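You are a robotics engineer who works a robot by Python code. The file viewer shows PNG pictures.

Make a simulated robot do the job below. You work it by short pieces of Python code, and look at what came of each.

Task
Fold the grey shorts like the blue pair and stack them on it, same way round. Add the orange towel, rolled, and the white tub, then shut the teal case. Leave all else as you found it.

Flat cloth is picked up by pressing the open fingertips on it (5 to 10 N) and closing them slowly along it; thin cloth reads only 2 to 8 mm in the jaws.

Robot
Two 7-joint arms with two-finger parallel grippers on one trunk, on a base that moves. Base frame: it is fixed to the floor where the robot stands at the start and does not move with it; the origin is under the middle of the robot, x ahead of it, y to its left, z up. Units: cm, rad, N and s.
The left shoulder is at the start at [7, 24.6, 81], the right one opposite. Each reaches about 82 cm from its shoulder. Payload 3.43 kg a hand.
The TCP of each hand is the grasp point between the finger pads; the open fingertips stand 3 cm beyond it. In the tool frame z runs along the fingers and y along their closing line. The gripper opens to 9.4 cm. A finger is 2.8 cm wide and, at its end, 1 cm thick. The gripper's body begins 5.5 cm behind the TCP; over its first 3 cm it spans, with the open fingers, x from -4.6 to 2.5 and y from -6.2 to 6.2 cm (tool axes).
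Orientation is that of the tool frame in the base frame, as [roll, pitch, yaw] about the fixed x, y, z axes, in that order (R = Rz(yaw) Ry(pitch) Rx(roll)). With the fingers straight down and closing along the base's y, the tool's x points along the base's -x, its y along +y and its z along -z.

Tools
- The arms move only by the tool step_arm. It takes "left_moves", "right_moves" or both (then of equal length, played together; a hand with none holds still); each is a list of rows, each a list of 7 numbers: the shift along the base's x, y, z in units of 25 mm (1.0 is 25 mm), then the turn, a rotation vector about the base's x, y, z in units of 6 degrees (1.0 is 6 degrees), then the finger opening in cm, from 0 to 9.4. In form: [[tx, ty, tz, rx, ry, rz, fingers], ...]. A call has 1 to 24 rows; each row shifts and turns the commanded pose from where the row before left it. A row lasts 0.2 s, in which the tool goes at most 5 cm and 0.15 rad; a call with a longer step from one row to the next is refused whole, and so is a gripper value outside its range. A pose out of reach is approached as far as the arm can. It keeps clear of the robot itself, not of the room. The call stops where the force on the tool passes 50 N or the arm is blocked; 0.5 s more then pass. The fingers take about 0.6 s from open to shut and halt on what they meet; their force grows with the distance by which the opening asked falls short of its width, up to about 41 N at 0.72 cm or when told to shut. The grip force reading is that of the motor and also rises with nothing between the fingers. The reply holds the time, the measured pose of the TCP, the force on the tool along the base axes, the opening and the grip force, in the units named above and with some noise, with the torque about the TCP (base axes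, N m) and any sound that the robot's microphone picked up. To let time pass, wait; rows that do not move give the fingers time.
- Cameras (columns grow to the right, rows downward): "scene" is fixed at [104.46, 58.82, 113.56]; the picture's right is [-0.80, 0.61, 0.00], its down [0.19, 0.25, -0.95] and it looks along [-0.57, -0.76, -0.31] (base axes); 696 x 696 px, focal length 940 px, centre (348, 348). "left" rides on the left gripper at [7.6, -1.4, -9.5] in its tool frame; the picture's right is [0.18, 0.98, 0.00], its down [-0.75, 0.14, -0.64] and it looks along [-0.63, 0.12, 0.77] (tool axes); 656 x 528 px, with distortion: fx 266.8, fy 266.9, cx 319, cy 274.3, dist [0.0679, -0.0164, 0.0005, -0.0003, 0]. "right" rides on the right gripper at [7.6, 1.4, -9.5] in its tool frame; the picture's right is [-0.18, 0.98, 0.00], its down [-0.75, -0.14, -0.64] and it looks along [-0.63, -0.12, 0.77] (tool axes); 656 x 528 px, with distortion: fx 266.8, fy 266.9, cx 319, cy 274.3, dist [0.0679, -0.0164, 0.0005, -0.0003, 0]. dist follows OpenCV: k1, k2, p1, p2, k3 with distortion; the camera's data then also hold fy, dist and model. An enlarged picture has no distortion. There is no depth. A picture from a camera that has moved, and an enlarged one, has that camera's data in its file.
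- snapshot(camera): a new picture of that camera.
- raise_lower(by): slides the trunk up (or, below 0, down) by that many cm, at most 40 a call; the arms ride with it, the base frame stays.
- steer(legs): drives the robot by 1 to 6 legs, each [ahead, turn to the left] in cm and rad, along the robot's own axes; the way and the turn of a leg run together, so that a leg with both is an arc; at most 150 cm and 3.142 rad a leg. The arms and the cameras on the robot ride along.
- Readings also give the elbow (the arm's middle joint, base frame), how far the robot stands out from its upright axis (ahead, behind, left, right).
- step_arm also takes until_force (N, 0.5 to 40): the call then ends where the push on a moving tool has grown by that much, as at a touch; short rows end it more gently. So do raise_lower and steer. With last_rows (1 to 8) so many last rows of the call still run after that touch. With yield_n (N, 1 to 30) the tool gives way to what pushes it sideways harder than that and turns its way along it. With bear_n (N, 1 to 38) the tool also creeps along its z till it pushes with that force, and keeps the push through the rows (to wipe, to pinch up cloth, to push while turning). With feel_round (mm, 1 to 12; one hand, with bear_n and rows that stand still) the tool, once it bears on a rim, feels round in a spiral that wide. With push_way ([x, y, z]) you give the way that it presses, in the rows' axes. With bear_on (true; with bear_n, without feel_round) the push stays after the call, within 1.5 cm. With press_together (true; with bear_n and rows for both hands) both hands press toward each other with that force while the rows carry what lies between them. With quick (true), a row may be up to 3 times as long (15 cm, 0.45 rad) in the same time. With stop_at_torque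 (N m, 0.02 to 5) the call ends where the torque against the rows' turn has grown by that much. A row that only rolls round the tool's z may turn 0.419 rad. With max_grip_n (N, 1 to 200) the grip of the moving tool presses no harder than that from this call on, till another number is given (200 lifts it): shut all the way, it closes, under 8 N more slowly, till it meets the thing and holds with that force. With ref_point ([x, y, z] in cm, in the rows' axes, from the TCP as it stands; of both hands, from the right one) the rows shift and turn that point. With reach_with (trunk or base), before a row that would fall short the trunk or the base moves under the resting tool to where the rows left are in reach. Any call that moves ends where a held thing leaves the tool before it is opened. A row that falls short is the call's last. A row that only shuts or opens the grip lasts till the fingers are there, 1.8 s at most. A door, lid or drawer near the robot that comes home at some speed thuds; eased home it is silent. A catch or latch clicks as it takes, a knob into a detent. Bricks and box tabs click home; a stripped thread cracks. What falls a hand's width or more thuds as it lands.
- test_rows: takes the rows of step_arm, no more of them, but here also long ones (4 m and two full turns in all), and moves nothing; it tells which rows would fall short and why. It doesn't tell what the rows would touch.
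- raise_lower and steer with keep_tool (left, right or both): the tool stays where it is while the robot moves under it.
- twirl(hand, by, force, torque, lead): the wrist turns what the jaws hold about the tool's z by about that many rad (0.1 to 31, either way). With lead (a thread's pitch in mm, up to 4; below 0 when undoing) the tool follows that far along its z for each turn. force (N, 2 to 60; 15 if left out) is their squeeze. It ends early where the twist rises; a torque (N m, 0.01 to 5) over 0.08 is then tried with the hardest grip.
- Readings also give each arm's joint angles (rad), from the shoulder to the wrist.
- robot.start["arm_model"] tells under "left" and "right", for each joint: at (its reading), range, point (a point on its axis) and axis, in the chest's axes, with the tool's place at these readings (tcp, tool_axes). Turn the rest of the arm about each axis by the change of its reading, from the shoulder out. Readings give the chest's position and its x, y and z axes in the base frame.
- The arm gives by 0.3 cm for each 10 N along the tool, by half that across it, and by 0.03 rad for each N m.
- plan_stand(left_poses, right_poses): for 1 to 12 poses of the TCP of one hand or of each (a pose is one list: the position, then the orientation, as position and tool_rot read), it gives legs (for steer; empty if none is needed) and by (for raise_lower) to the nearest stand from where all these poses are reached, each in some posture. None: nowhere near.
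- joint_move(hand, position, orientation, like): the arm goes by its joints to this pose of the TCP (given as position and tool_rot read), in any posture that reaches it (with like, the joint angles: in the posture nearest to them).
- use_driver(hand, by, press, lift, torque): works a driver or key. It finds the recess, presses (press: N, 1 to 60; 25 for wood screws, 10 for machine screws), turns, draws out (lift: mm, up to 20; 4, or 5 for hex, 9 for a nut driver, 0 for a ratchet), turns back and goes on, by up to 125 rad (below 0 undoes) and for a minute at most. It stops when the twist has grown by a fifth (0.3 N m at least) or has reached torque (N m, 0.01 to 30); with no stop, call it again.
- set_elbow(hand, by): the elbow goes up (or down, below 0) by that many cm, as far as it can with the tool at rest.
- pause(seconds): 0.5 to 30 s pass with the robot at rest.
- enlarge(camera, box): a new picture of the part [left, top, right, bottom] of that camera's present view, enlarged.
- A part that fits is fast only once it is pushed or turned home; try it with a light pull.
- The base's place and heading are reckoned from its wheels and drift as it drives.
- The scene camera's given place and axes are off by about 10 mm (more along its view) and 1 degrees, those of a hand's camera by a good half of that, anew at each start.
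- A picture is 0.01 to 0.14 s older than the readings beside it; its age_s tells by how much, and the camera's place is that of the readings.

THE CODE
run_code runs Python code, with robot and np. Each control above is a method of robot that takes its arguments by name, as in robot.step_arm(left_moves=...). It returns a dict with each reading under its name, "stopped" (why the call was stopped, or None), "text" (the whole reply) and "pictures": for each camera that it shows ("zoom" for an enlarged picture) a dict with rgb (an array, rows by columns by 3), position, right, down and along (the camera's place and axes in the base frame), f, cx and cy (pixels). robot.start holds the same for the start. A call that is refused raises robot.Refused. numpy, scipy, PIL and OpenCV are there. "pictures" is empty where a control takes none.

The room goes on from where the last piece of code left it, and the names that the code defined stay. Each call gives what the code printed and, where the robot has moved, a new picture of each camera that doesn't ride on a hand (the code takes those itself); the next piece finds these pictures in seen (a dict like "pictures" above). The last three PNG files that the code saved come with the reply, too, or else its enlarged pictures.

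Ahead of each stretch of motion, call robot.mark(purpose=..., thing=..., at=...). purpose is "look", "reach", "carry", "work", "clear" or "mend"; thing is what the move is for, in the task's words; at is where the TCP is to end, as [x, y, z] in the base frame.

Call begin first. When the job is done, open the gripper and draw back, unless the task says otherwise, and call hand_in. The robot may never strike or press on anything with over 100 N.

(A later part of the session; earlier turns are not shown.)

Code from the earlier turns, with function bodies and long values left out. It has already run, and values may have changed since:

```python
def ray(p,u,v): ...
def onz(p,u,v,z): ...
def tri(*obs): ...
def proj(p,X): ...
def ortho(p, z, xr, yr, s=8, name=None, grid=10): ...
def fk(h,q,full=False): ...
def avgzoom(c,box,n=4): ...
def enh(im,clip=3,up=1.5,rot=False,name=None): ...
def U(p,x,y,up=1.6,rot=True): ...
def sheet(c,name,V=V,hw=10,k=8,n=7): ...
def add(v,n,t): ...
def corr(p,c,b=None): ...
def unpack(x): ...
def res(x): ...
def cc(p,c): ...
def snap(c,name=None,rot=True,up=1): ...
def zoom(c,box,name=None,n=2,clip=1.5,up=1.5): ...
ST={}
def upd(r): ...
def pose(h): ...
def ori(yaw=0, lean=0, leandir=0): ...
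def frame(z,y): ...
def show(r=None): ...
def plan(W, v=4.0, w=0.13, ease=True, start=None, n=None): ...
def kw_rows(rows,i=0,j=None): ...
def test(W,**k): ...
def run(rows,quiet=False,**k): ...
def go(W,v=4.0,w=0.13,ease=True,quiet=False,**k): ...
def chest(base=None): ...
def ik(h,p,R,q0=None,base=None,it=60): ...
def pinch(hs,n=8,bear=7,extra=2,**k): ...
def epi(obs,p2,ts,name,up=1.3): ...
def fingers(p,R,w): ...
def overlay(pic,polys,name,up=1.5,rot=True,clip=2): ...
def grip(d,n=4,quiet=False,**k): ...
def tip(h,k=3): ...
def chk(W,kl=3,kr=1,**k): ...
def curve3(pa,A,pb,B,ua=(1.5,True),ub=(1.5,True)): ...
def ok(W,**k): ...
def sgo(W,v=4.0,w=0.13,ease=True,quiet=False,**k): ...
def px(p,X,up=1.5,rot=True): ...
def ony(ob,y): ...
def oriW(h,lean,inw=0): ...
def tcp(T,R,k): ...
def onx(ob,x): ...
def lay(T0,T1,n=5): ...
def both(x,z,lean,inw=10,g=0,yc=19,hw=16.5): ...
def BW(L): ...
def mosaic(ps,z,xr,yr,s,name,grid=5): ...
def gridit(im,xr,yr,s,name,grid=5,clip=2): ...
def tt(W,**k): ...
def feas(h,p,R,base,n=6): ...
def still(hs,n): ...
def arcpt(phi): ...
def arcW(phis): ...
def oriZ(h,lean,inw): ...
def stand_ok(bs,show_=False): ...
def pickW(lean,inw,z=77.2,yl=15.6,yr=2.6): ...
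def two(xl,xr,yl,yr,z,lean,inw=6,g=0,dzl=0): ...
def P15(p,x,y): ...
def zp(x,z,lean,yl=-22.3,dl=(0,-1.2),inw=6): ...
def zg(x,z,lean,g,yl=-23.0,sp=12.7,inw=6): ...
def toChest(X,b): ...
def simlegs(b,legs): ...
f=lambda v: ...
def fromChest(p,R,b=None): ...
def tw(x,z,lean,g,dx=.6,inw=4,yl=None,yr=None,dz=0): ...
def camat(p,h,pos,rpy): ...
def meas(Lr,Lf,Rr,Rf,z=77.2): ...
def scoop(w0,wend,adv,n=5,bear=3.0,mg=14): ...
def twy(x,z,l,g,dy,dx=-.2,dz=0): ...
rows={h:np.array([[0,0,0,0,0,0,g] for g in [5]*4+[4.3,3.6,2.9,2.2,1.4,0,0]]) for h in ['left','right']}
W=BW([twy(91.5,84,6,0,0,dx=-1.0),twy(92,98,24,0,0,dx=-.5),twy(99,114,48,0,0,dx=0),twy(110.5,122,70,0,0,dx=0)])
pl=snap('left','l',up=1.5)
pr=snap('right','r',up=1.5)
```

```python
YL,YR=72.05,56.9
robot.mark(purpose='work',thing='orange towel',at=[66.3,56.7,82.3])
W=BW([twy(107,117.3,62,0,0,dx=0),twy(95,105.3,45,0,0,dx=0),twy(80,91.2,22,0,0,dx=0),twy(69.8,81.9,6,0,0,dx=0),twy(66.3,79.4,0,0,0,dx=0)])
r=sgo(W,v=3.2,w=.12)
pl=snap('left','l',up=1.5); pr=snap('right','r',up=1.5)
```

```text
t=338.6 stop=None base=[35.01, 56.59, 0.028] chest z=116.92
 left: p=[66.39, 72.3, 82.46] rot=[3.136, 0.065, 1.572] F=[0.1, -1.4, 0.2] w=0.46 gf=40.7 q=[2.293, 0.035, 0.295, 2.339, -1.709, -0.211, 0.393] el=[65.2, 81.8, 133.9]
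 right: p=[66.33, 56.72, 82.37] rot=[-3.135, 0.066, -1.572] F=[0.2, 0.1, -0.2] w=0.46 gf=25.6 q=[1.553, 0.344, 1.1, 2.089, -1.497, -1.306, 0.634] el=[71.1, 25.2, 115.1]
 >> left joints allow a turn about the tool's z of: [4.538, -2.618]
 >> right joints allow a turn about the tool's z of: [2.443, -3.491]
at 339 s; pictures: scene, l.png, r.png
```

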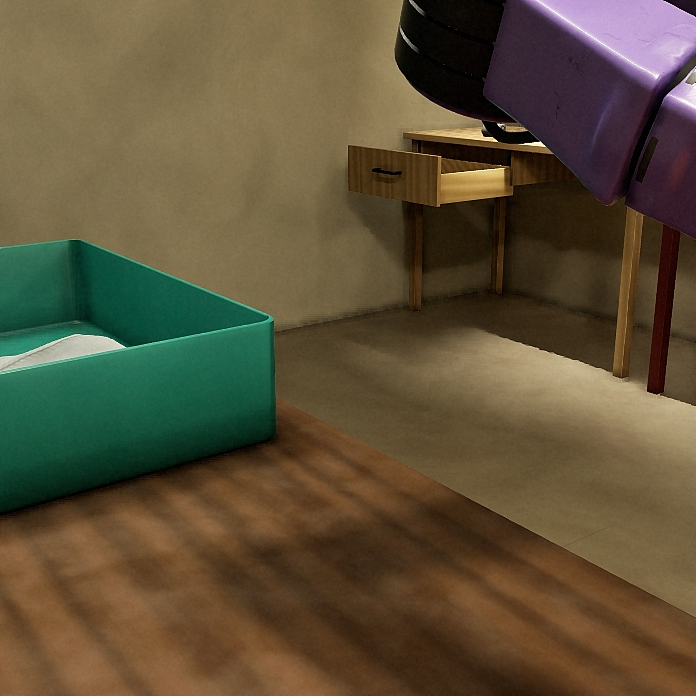

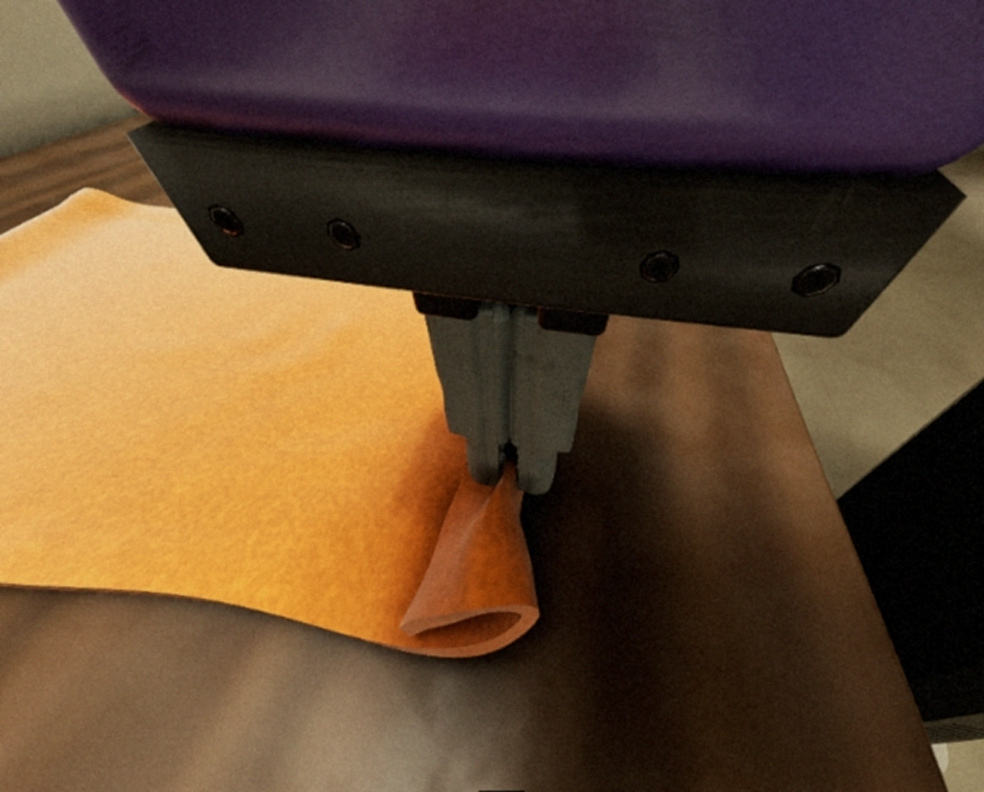

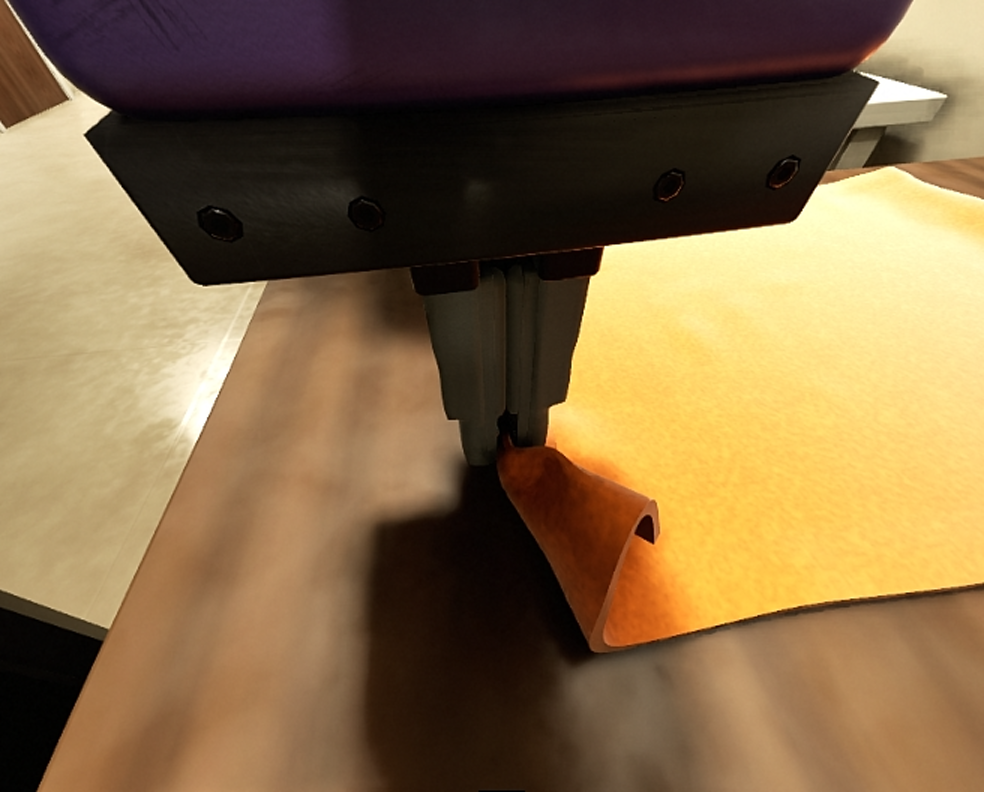

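```python
for q in [(90,189),(140,204),(5,585),(200,600),(400,650)]: print('L',onz(*U(pl,*q,1.5,True),76.2).round(1))
for q in [(890,167),(830,183),(980,585),(800,607),(610,650)]: print('R',onz(*U(pr,*q,1.5,True),76.2).round(1))
z1=zoom('left',[500,330,656,455],'z1',n=3,clip=2.0,up=1.3)
z2=zoom('right',[0,340,156,465],'z2',n=3,clip=2.0,up=1.3)
zr=zoom('right',[180,70,380,265],'zr',n=3,clip=2.5,up=1.3)
```

```text
L [107.4  50.3  76.2]
L [101.2  51.9  76.2]
L [82.3 78.3 76.2]
L [75.7 77.6 76.2]
L [68.8 77.8 76.2]
R [107.7  82.   76.2]
R [100.1  80.1  76.2]
R [80.9 50.  76.2]
R [74.8 50.4 76.2]
R [68.5 50.3 76.2]
at 339 s; pictures: z1.png, z2.png, zr.png
```

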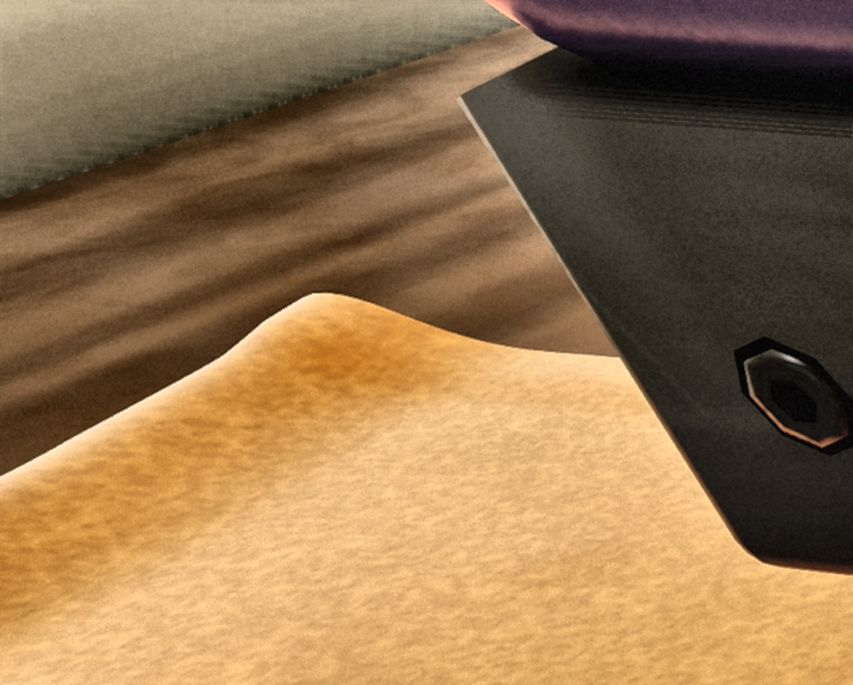

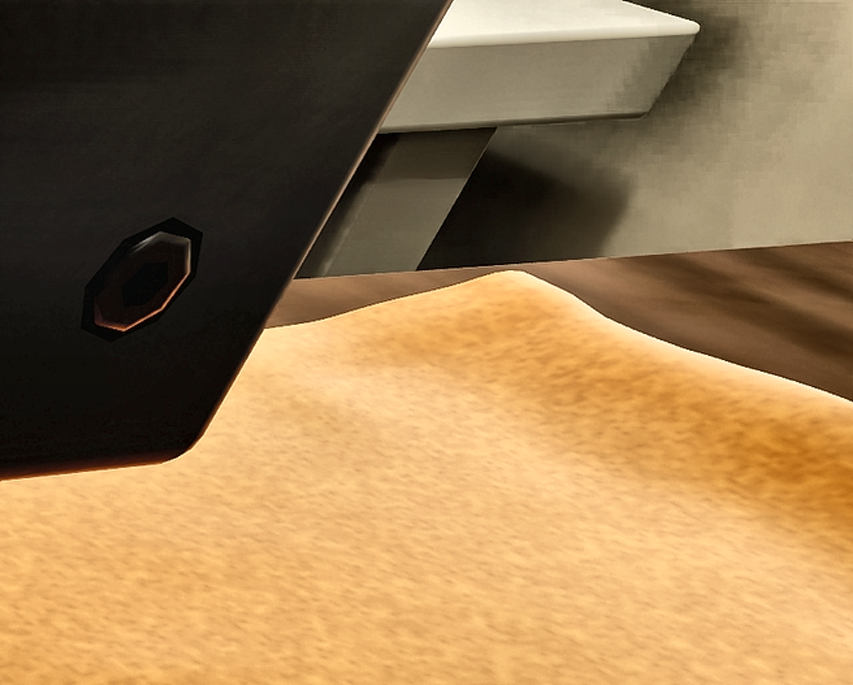

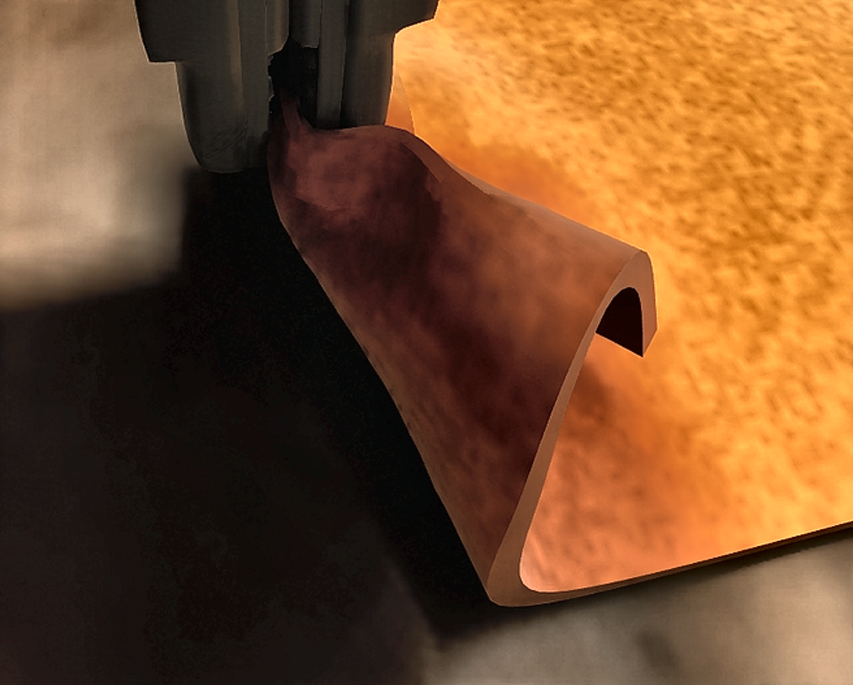

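```python
z1=zoom('left',[555,370,656,425],'z1',n=5,clip=2.5,up=1.5)
z2=zoom('right',[0,380,110,440],'z2',n=5,clip=2.5,up=1.5)
mosaic([pl],76.2,(75,115),(44,86),16,'ml',grid=5)
```

```text
at 339 s; pictures: z1.png, z2.png, ml.png
```

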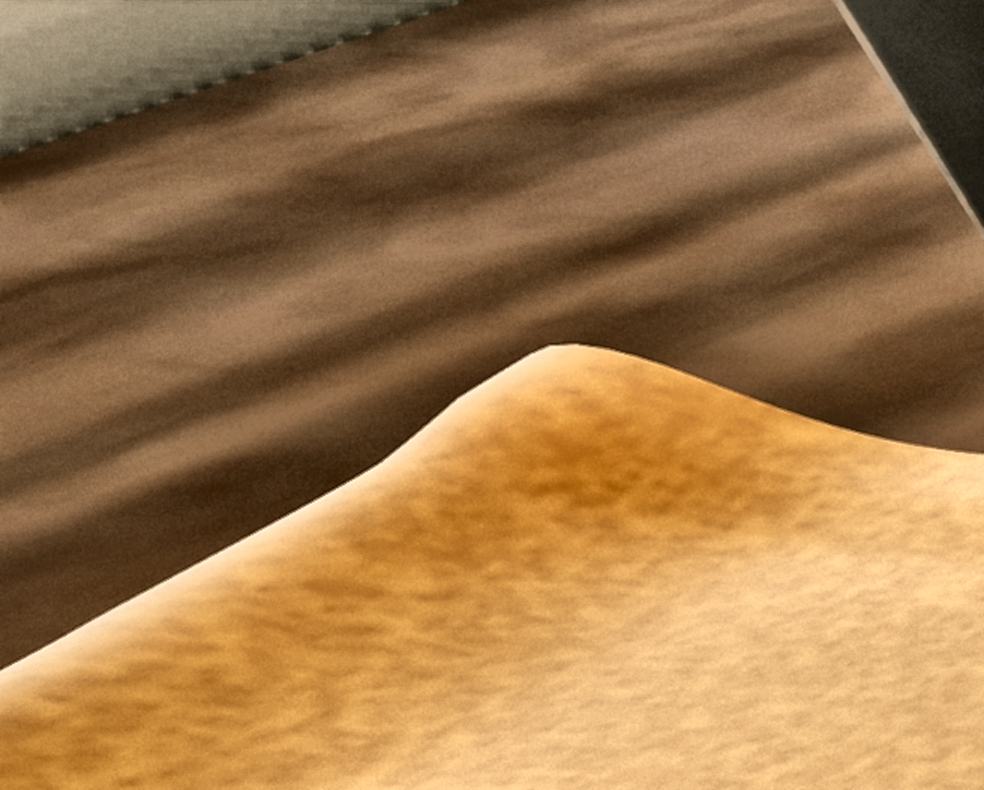

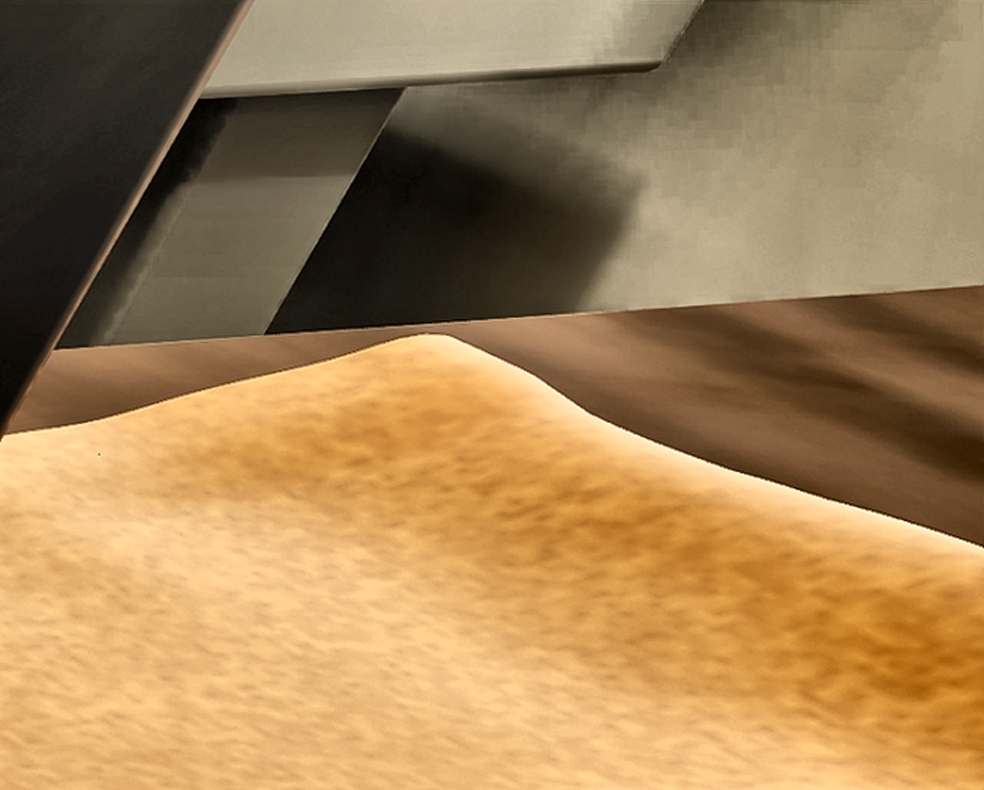

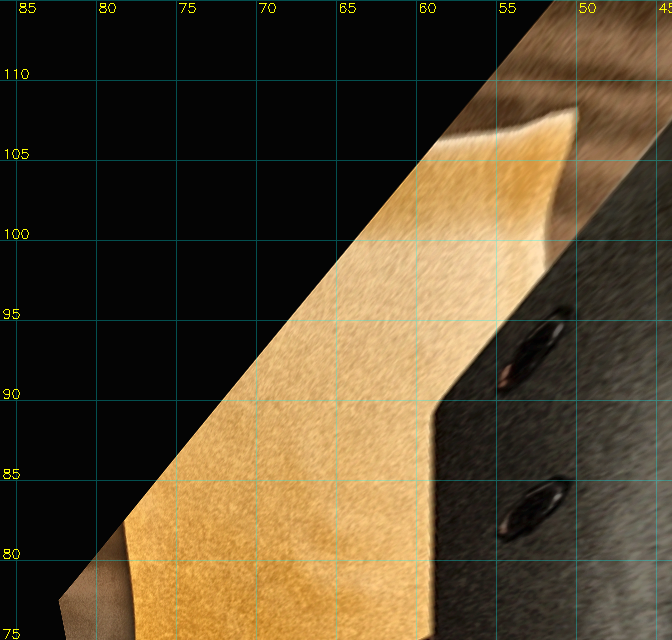

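```python
robot.mark(purpose='work',thing='orange towel',at=[72.4,56.7,80.4])
W=BW([twy(66.3,80.1,-25,0,0,dx=0),twy(66.6,80.5,-52,0,0,dx=0),twy(68.0,79.7,-58,0,0,dx=0),twy(69.9,78.7,-57,0,0,dx=0)])
r=sgo(W,v=1.6,w=.13)
pl=snap('left','l',up=1.5); pr=snap('right','r',up=1.5)
zl=zoom('left',[230,55,430,250],'zl',n=3,clip=2.0,up=1.3)
zr=zoom('right',[190,70,390,265],'zr',n=3,clip=2.0,up=1.3)
```

```text
t=341.4 stop=None base=[35.01, 56.59, 0.028] chest z=116.79
 left: p=[72.37, 72.23, 80.3] rot=[-2.138, 0.044, 1.628] F=[1.8, 0.8, 0.0] w=0.43 gf=41.3 q=[1.599, 0.248, 0.618, 1.251, 0.141, -1.848, -0.532] el=[70.0, 87.2, 115.2]
 right: p=[72.4, 56.7, 80.28] rot=[2.136, 0.038, -1.63] F=[0.0, -0.5, 2.6] w=0.46 gf=26.2 q=[1.246, 0.105, 1.218, 1.002, -0.12, -2.047, -0.031] el=[70.1, 32.2, 106.5]
 >> left joints allow a turn about the tool's z of: [3.491, -4.014]
 >> right joints allow a turn about the tool's z of: [3.665, -3.665]
at 341 s; pictures: scene, r.png, zl.png, zr.png
```

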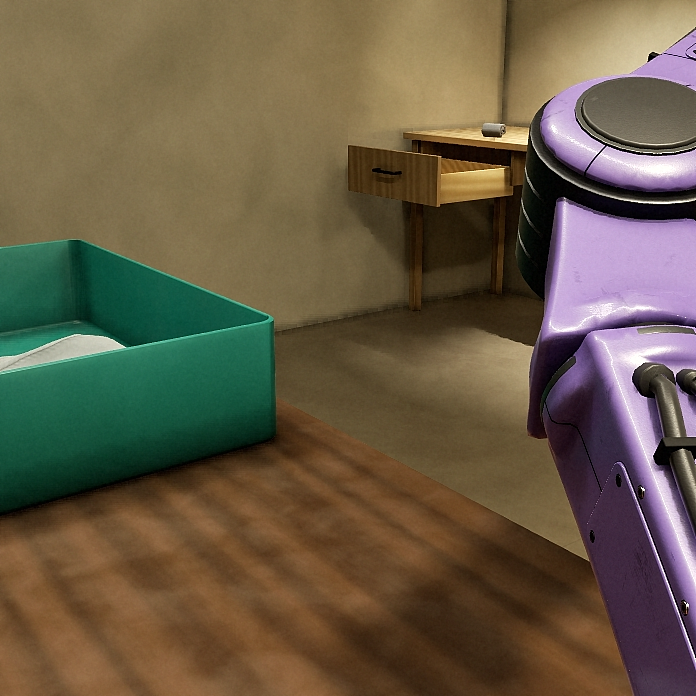

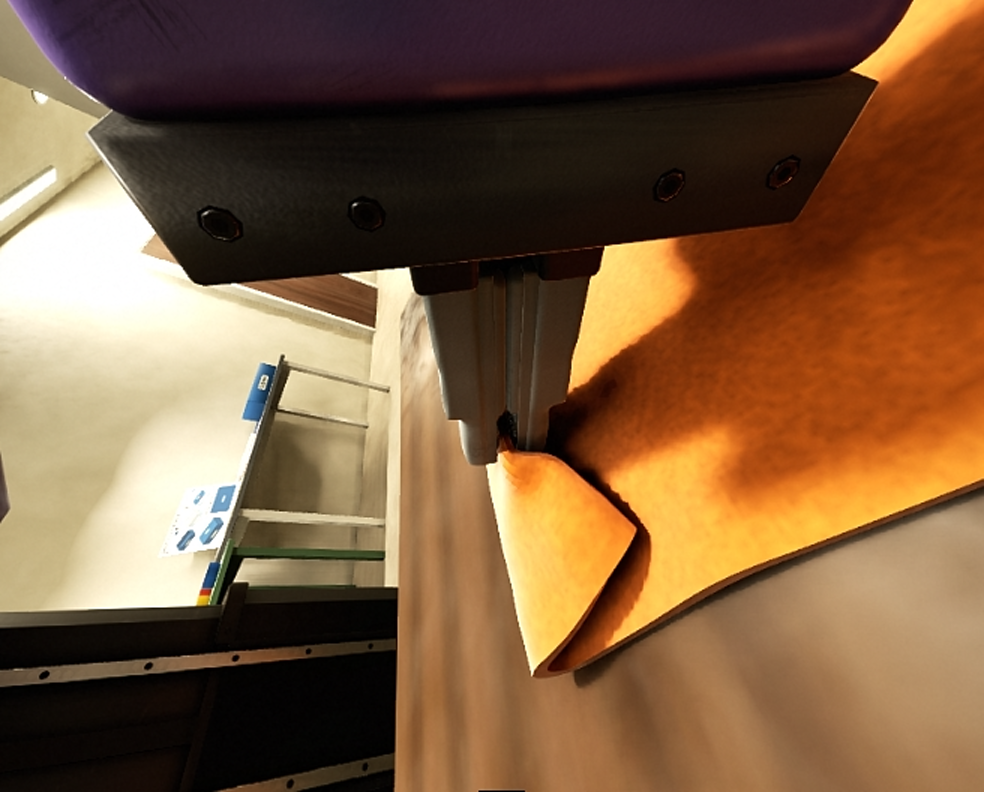

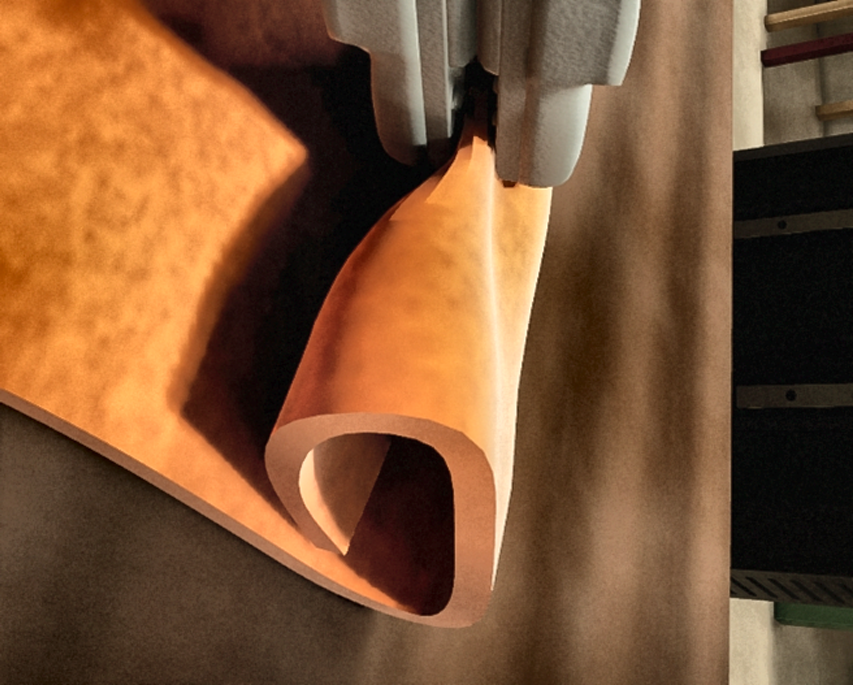

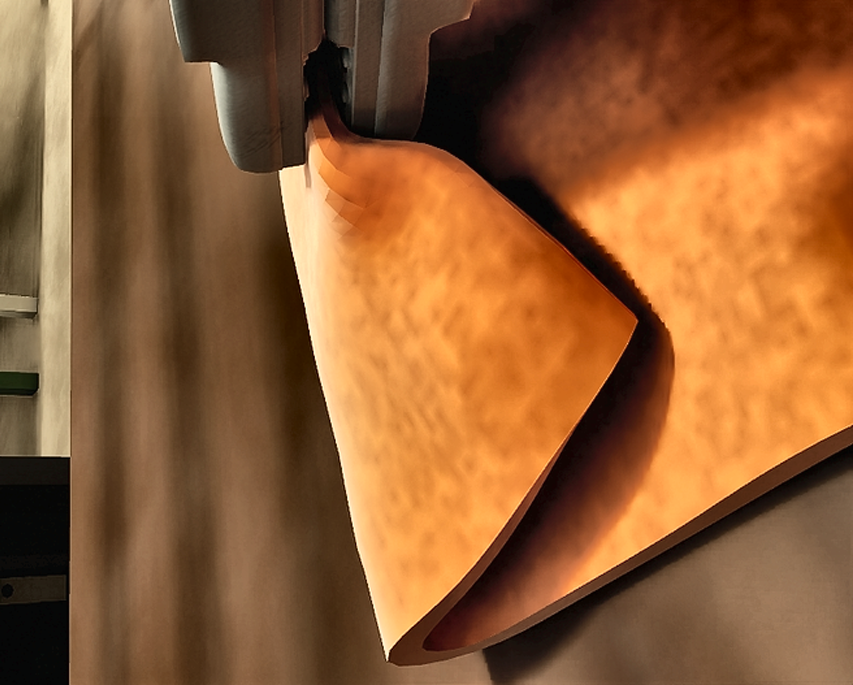

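```python
for nm,(x,y) in dict(rear=(390,660),mid=(560,450),front=(637,320),f2=(470,165)).items():
    o=U(zr,x,y,1.3,True);print('R',nm,[onz(*o,z).round(1).tolist() for z in (77,78,79)])
for nm,(x,y) in dict(rear=(470,622),top=(470,440),front=(268,455),edge=(345,552)).items():
    o=U(zl,x,y,1.3,True);print('L',nm,[onz(*o,z).round(1).tolist() for z in (76.4,78,79)])
z2=zoom('right',[215,150,315,230],'z2',n=5,clip=4,up=1.3)
```

```text
R rear [[66.7, 50.2, 77.0], [68.0, 50.0, 78.0], [69.3, 49.7, 79.0]]
R mid [[70.5, 51.3, 77.0], [71.4, 50.9, 78.0], [72.3, 50.6, 79.0]]
R front [[72.2, 52.0, 77.0], [72.9, 51.6, 78.0], [73.6, 51.2, 79.0]]
R f2 [[70.6, 55.0, 77.0], [71.5, 54.3, 78.0], [72.4, 53.5, 79.0]]
L rear [[64.6, 77.5, 76.4], [67.0, 77.9, 78.0], [68.5, 78.2, 79.0]]
L top [[65.3, 75.3, 76.4], [67.6, 76.1, 78.0], [69.1, 76.6, 79.0]]
L front [[69.5, 76.9, 76.4], [71.1, 77.4, 78.0], [72.1, 77.8, 79.0]]
L edge [[67.7, 77.4, 76.4], [69.6, 77.9, 78.0], [70.7, 78.1, 79.0]]
at 341 s; pictures: z2.png
```

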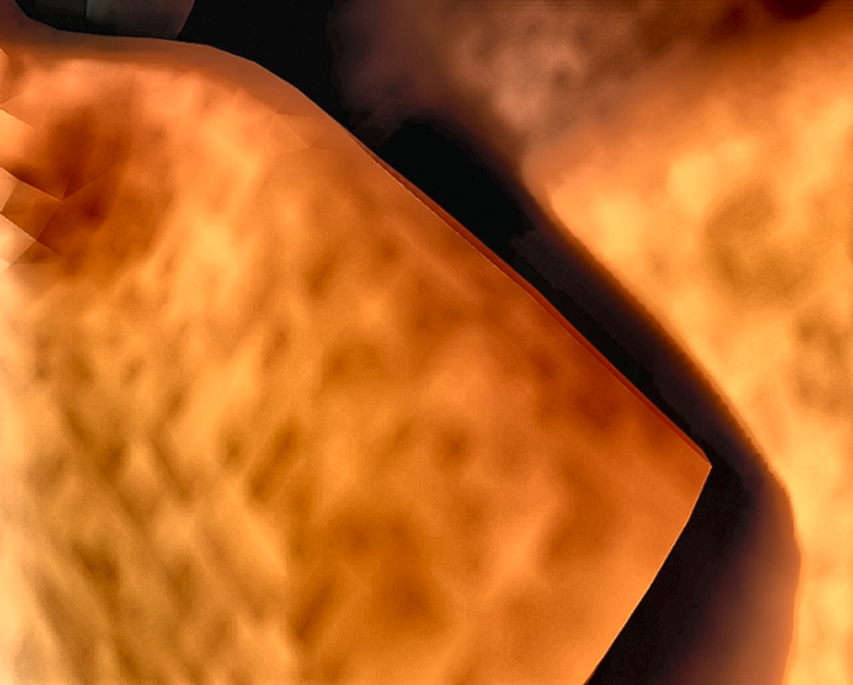

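```python
r=sgo(BW([twy(70.8,78.25,-54,0,0,dx=0.3)]),v=.8,w=.13,quiet=True)
r=grip({'left':2.0,'right':2.0},3)
pl=snap('left','l',up=1.5); pr=snap('right','r',up=1.5)
```

```text
t=343.9 stop=None base=[35.01, 56.59, 0.028] chest z=116.79
 left: p=[73.52, 72.31, 79.99] rot=[-2.203, 0.04, 1.627] F=[1.9, 0.4, -0.1] w=1.95 gf=0.1 q=[1.613, 0.246, 0.618, 1.248, 0.093, -1.792, -0.557] el=[70.0, 87.2, 115.6]
 right: p=[73.24, 56.62, 79.98] rot=[2.204, 0.044, -1.627] F=[0.3, -0.2, 2.2] w=1.98 gf=0.1 q=[1.264, 0.115, 1.216, 1.025, -0.194, -1.984, -0.065] el=[70.2, 31.9, 107.0]
 >> left joints allow a turn about the tool's z of: [3.491, -4.014]
 >> right joints allow a turn about the tool's z of: [3.665, -3.665]
at 344 s; pictures: scene, l.png, r.png
```

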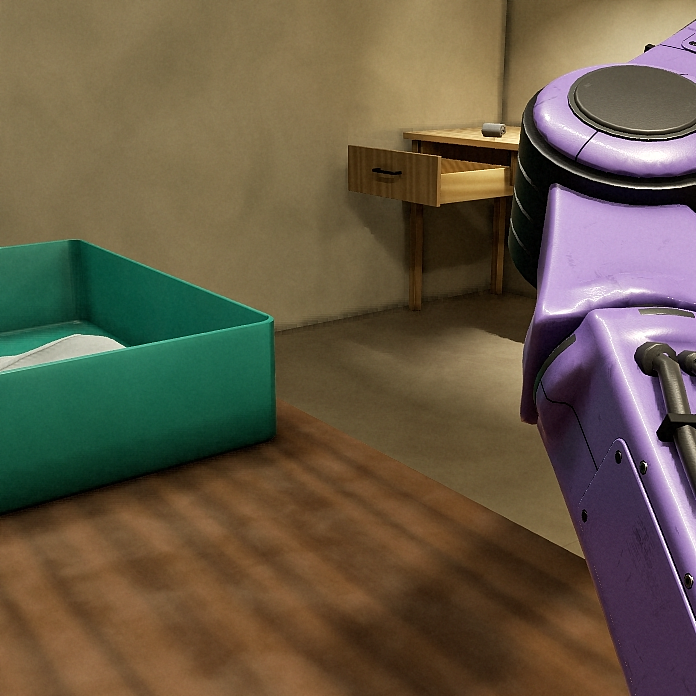

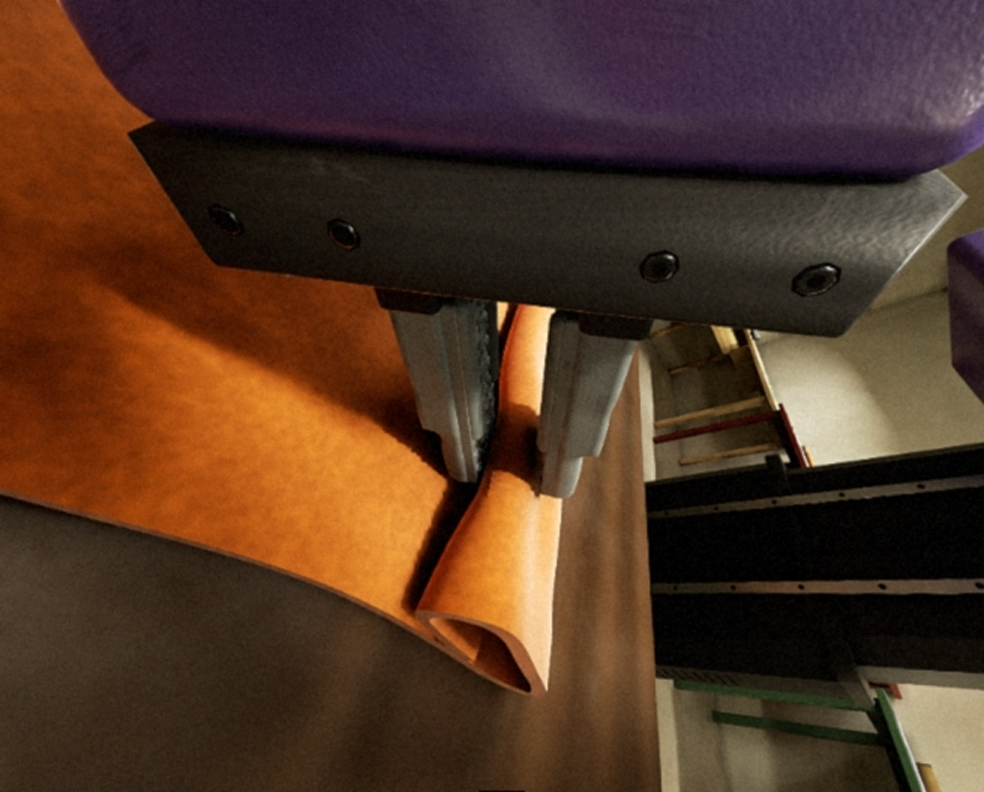

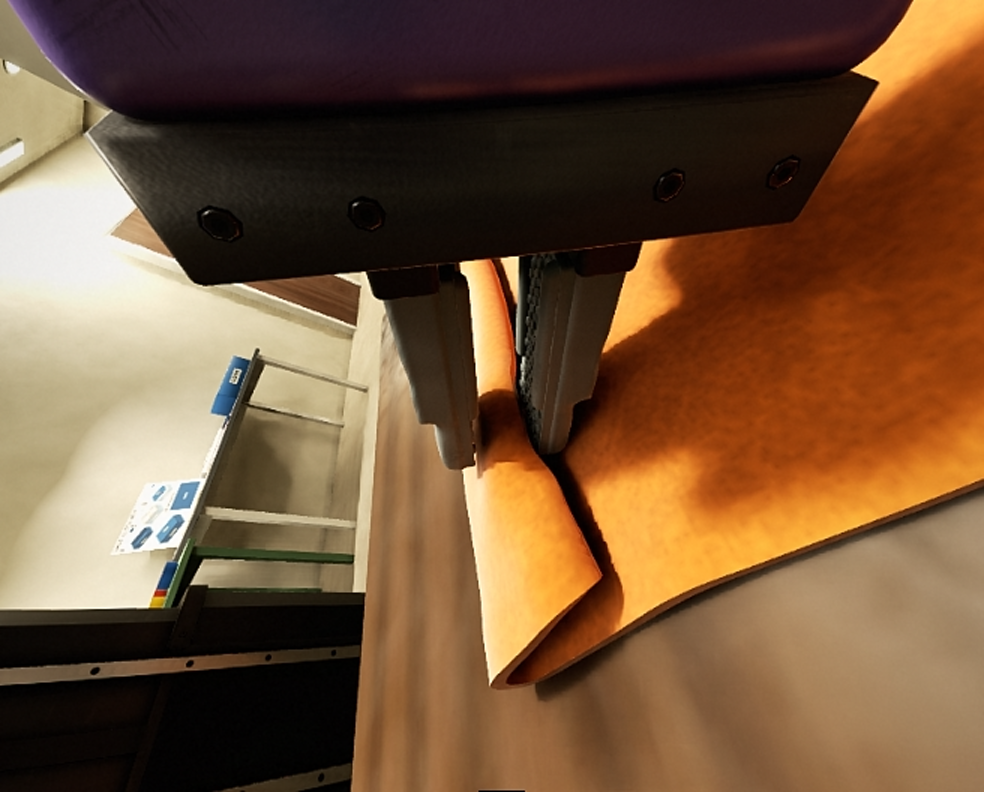

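```python
for l1,l2 in [(12,30),(12,38),(12,45)]:
    print(l1,l2,tt(BW([twy(71.9,79.7,-45,3,0,dx=0),twy(70.3,81.5,-17,4.6,0,dx=0),twy(67.5,80.3,l1,5.6,0,dx=0),twy(67.2,78.0,l2,5.4,0,dx=0)]))[:260])
```

```text
12 30 every row is in reach
12 38 left hand would fall short: row 12 (row 12: joint 4 at its end (1 is at the shoulder); short by 0.4 cm and 0.07 rad; another posture of the arm reaches the last pose; with reach_with the robot looks for a place from which the rows are in reach)
12 45 left hand would fall short: row 12, 13 (row 12: joint 4 at its end (1 is at the shoulder); short by 0.6 cm and 0.087 rad; another posture of the arm reaches the last pose; with reach_with the robot looks for a place from which the rows are in reach)
at 344 s; pictures: scene
```

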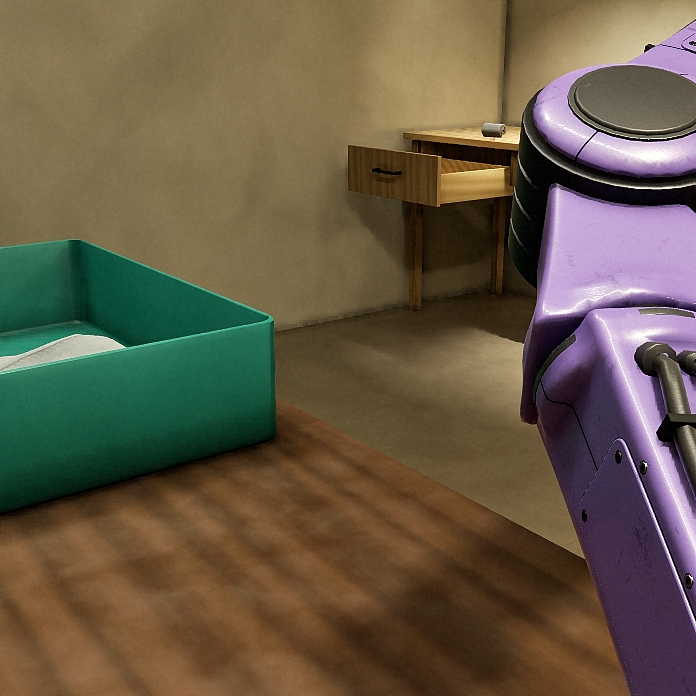

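```python
robot.mark(purpose='reach',thing='orange towel',at=[67,56.7,83.3])
r=sgo(BW([twy(71.9,79.7,-45,3,0,dx=0),twy(70.3,81.5,-17,4.6,0,dx=0),twy(67.7,80.4,12,5.8,0,dx=0)]),v=2.5,w=.14)
pl=snap('left','l',up=1.5); pr=snap('right','r',up=1.5)
```

```text
t=346.7 stop=None base=[35.01, 56.59, 0.028] chest z=116.88
 left: p=[67.09, 72.27, 83.34] rot=[2.934, 0.07, 1.56] F=[-1.3, -1.1, 1.1] w=5.68 gf=0.0 q=[2.192, 0.358, 0.405, 2.442, -2.096, -0.684, 0.801] el=[65.3, 90.7, 130.7]
 right: p=[67.1, 56.77, 83.35] rot=[-2.936, 0.068, -1.56] F=[-0.4, 0.6, -0.8] w=5.68 gf=0.1 q=[1.656, 0.279, 1.026, 2.171, -1.682, -1.321, 0.857] el=[71.5, 27.0, 117.8]
 >> left joints allow a turn about the tool's z of: [4.712, -2.443]
 >> right joints allow a turn about the tool's z of: [2.094, -3.84]
at 347 s; pictures: scene, l.png, r.png
```

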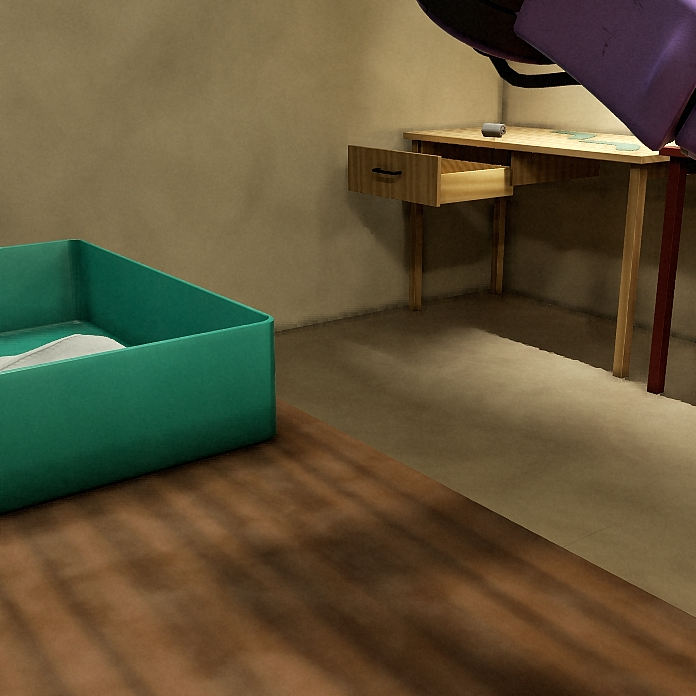

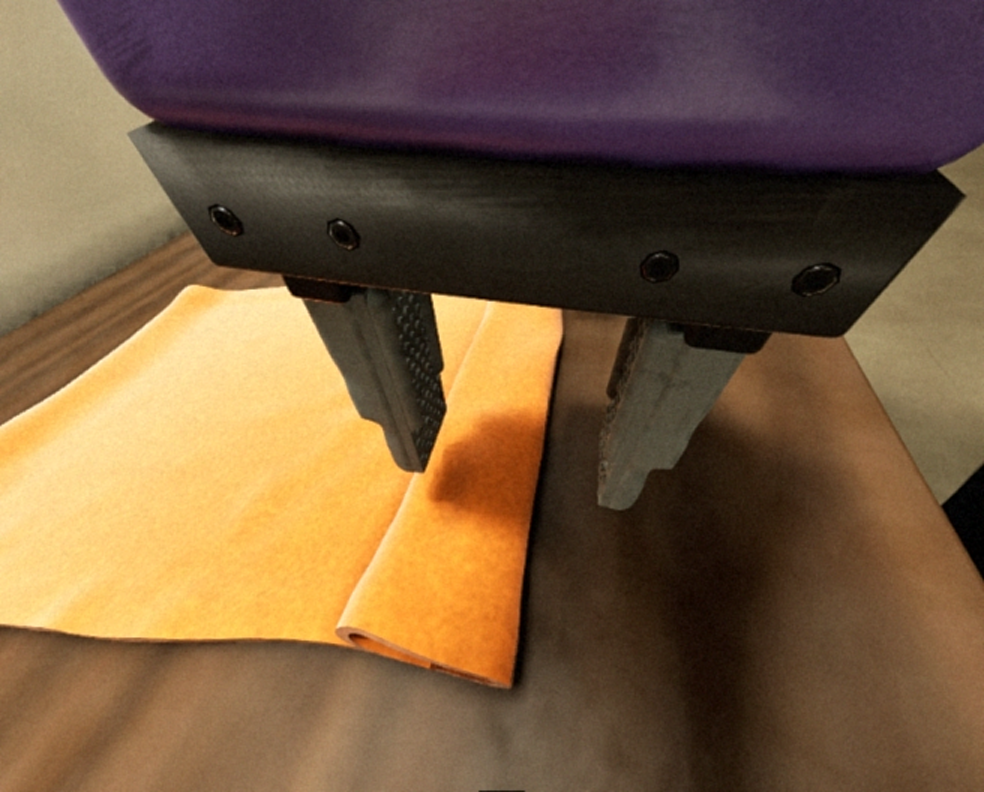

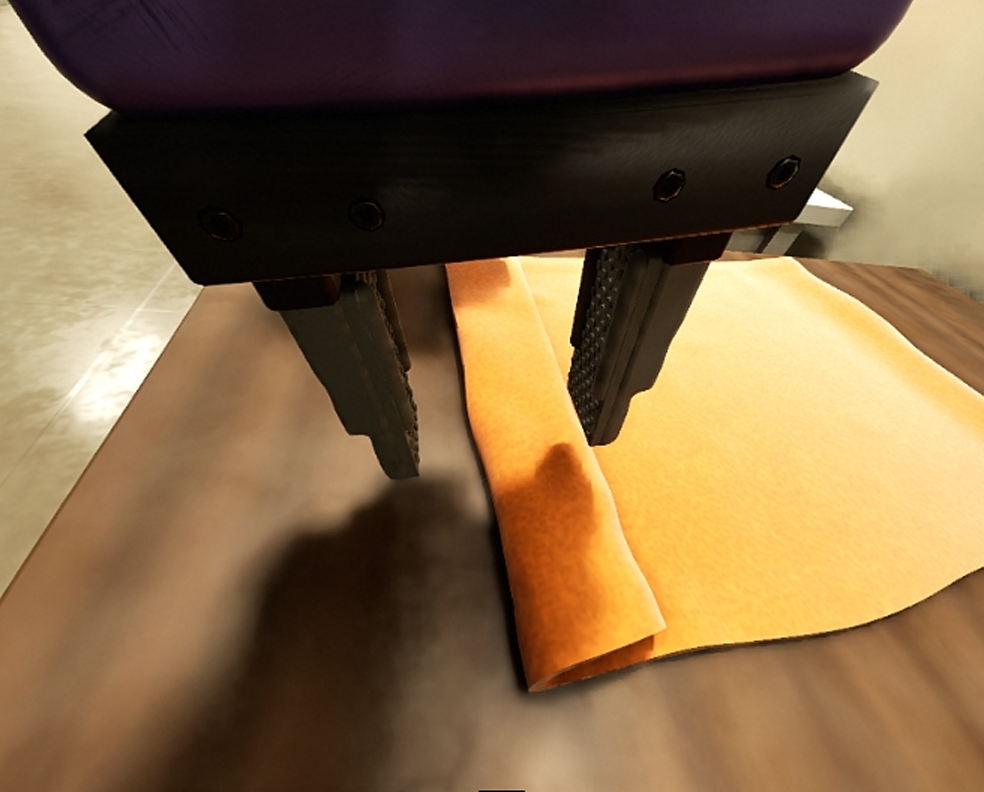

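```python
meas([(513,686),(532,520),(549,410),(562,320)],[(336,632),(400,510),(447,400),(488,310)],[(529,690),(500,530),(467,390),(447,275)],[(666,627),(615,510),(568,390),(521,265)],z=77.1)
print(onz(*U(pr,790,257,1.5,True),76.2),onz(*U(pl,188,286,1.5,True),76.2))
mosaic([pl],76.2,(62,112),(44,86),14,'ml',grid=5)
zl=zoom('left',[280,45,460,175],'zl',n=3,clip=2.0,up=1.3)
zr=zoom('right',[180,45,360,175],'zr',n=3,clip=2.0,up=1.3)
```

```text
Lrear [[67.1, 77.9], [67.3, 72.9], [67.3, 67.3], [67.4, 60.1]]
Lfront [[73.4, 77.5], [72.9, 73.0], [72.8, 66.8], [72.4, 58.6]]
Rrear [[67.9, 49.9], [67.9, 54.6], [67.6, 61.7], [67.6, 72.4]]
Rfront [[72.9, 50.8], [72.9, 54.9], [73.0, 61.7], [73.3, 74.6]]
[105.86781936  82.33011178  76.2       ] [106.4251822   50.76224897  76.2       ]
at 347 s; pictures: ml.png, zl.png, zr.png
```

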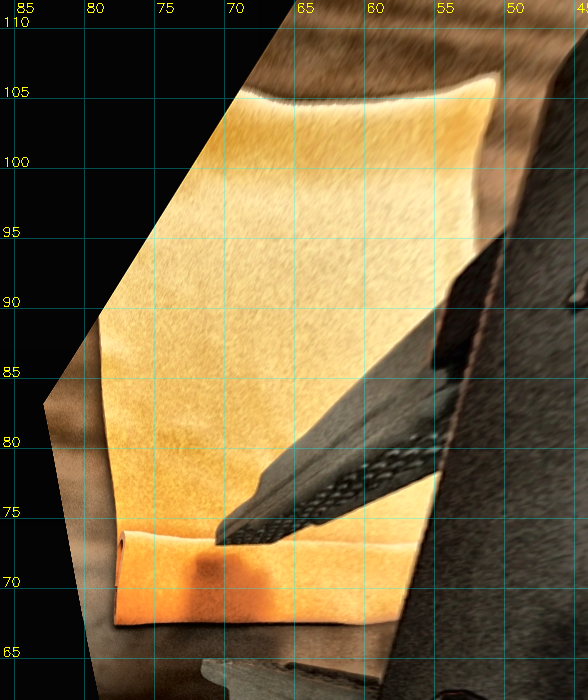

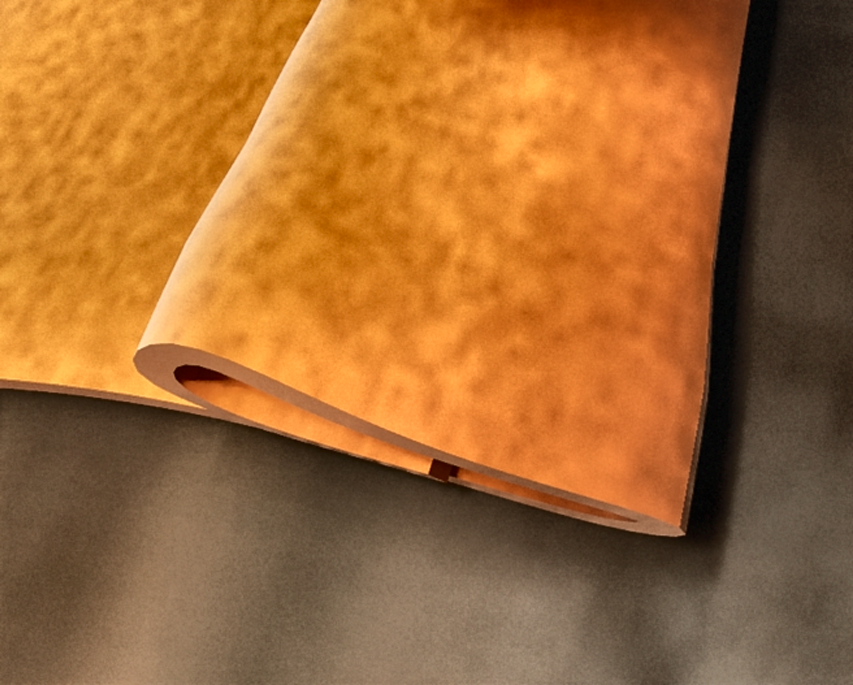

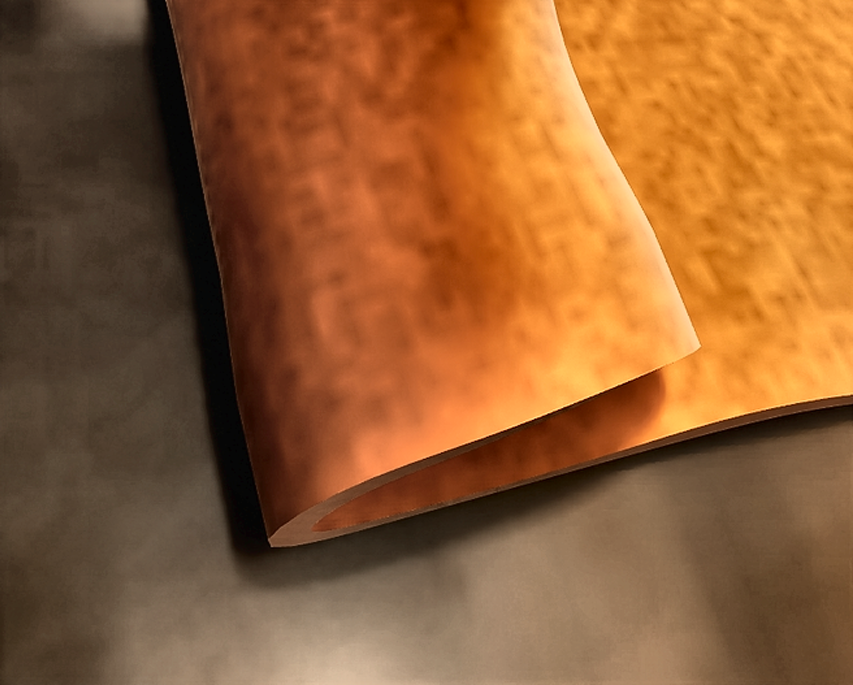

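```python
YL,YR=71.9,56.3
robot.mark(purpose='reach',thing='orange towel',at=[68.2,56.1,79.9])
r=sgo(BW([twy(68.8,78.5,14,5.0,0,dx=-.4),twy(69.05,77.05,15,4.7,0,dx=-.4)]),v=2,w=.12,quiet=True)
print(tip('left').round(2),tip('right').round(2),ST['left_ft_force'],ST['right_ft_force'])
robot.mark(purpose='work',thing='orange towel',at=[78,56.6,81])
r=scoop(4.7,2.0,1.5,n=5,mg=20)
print(tip('left').round(2),tip('right').round(2))
pl=snap('left','l',up=1.5); pr=snap('right','r',up=1.5)
```

```text
[68.63 71.87 77.04] [69.02 56.24 77.01] [-1.7, -1.9, 1.1] [-0.3, 0.7, -0.3]
t=351.1 stop=None base=[35.01, 56.59, 0.028] chest z=116.88
 left: p=[69.34, 72.06, 80.2] rot=[2.876, 0.066, 1.546] F=[-0.9, -2.0, 5.2] w=0.66 gf=24.7 q=[2.044, 0.367, 0.419, 2.332, -2.225, -0.752, 0.864] el=[67.0, 91.0, 127.0]
 right: p=[69.89, 56.08, 79.77] rot=[-2.869, 0.066, -1.553] F=[-0.4, 0.0, 3.1] w=1.06 gf=18.2 q=[1.604, 0.264, 0.948, 2.077, -1.834, -1.264, 0.843] el=[71.6, 27.3, 116.1]
 >> left joints allow a turn about the tool's z of: [4.712, -2.618]
 >> right joints allow a turn about the tool's z of: [2.269, -4.014]
[70.12 71.85 77.31] [70.69 56.28 76.89]
at 351 s; pictures: scene, l.png, r.png
```

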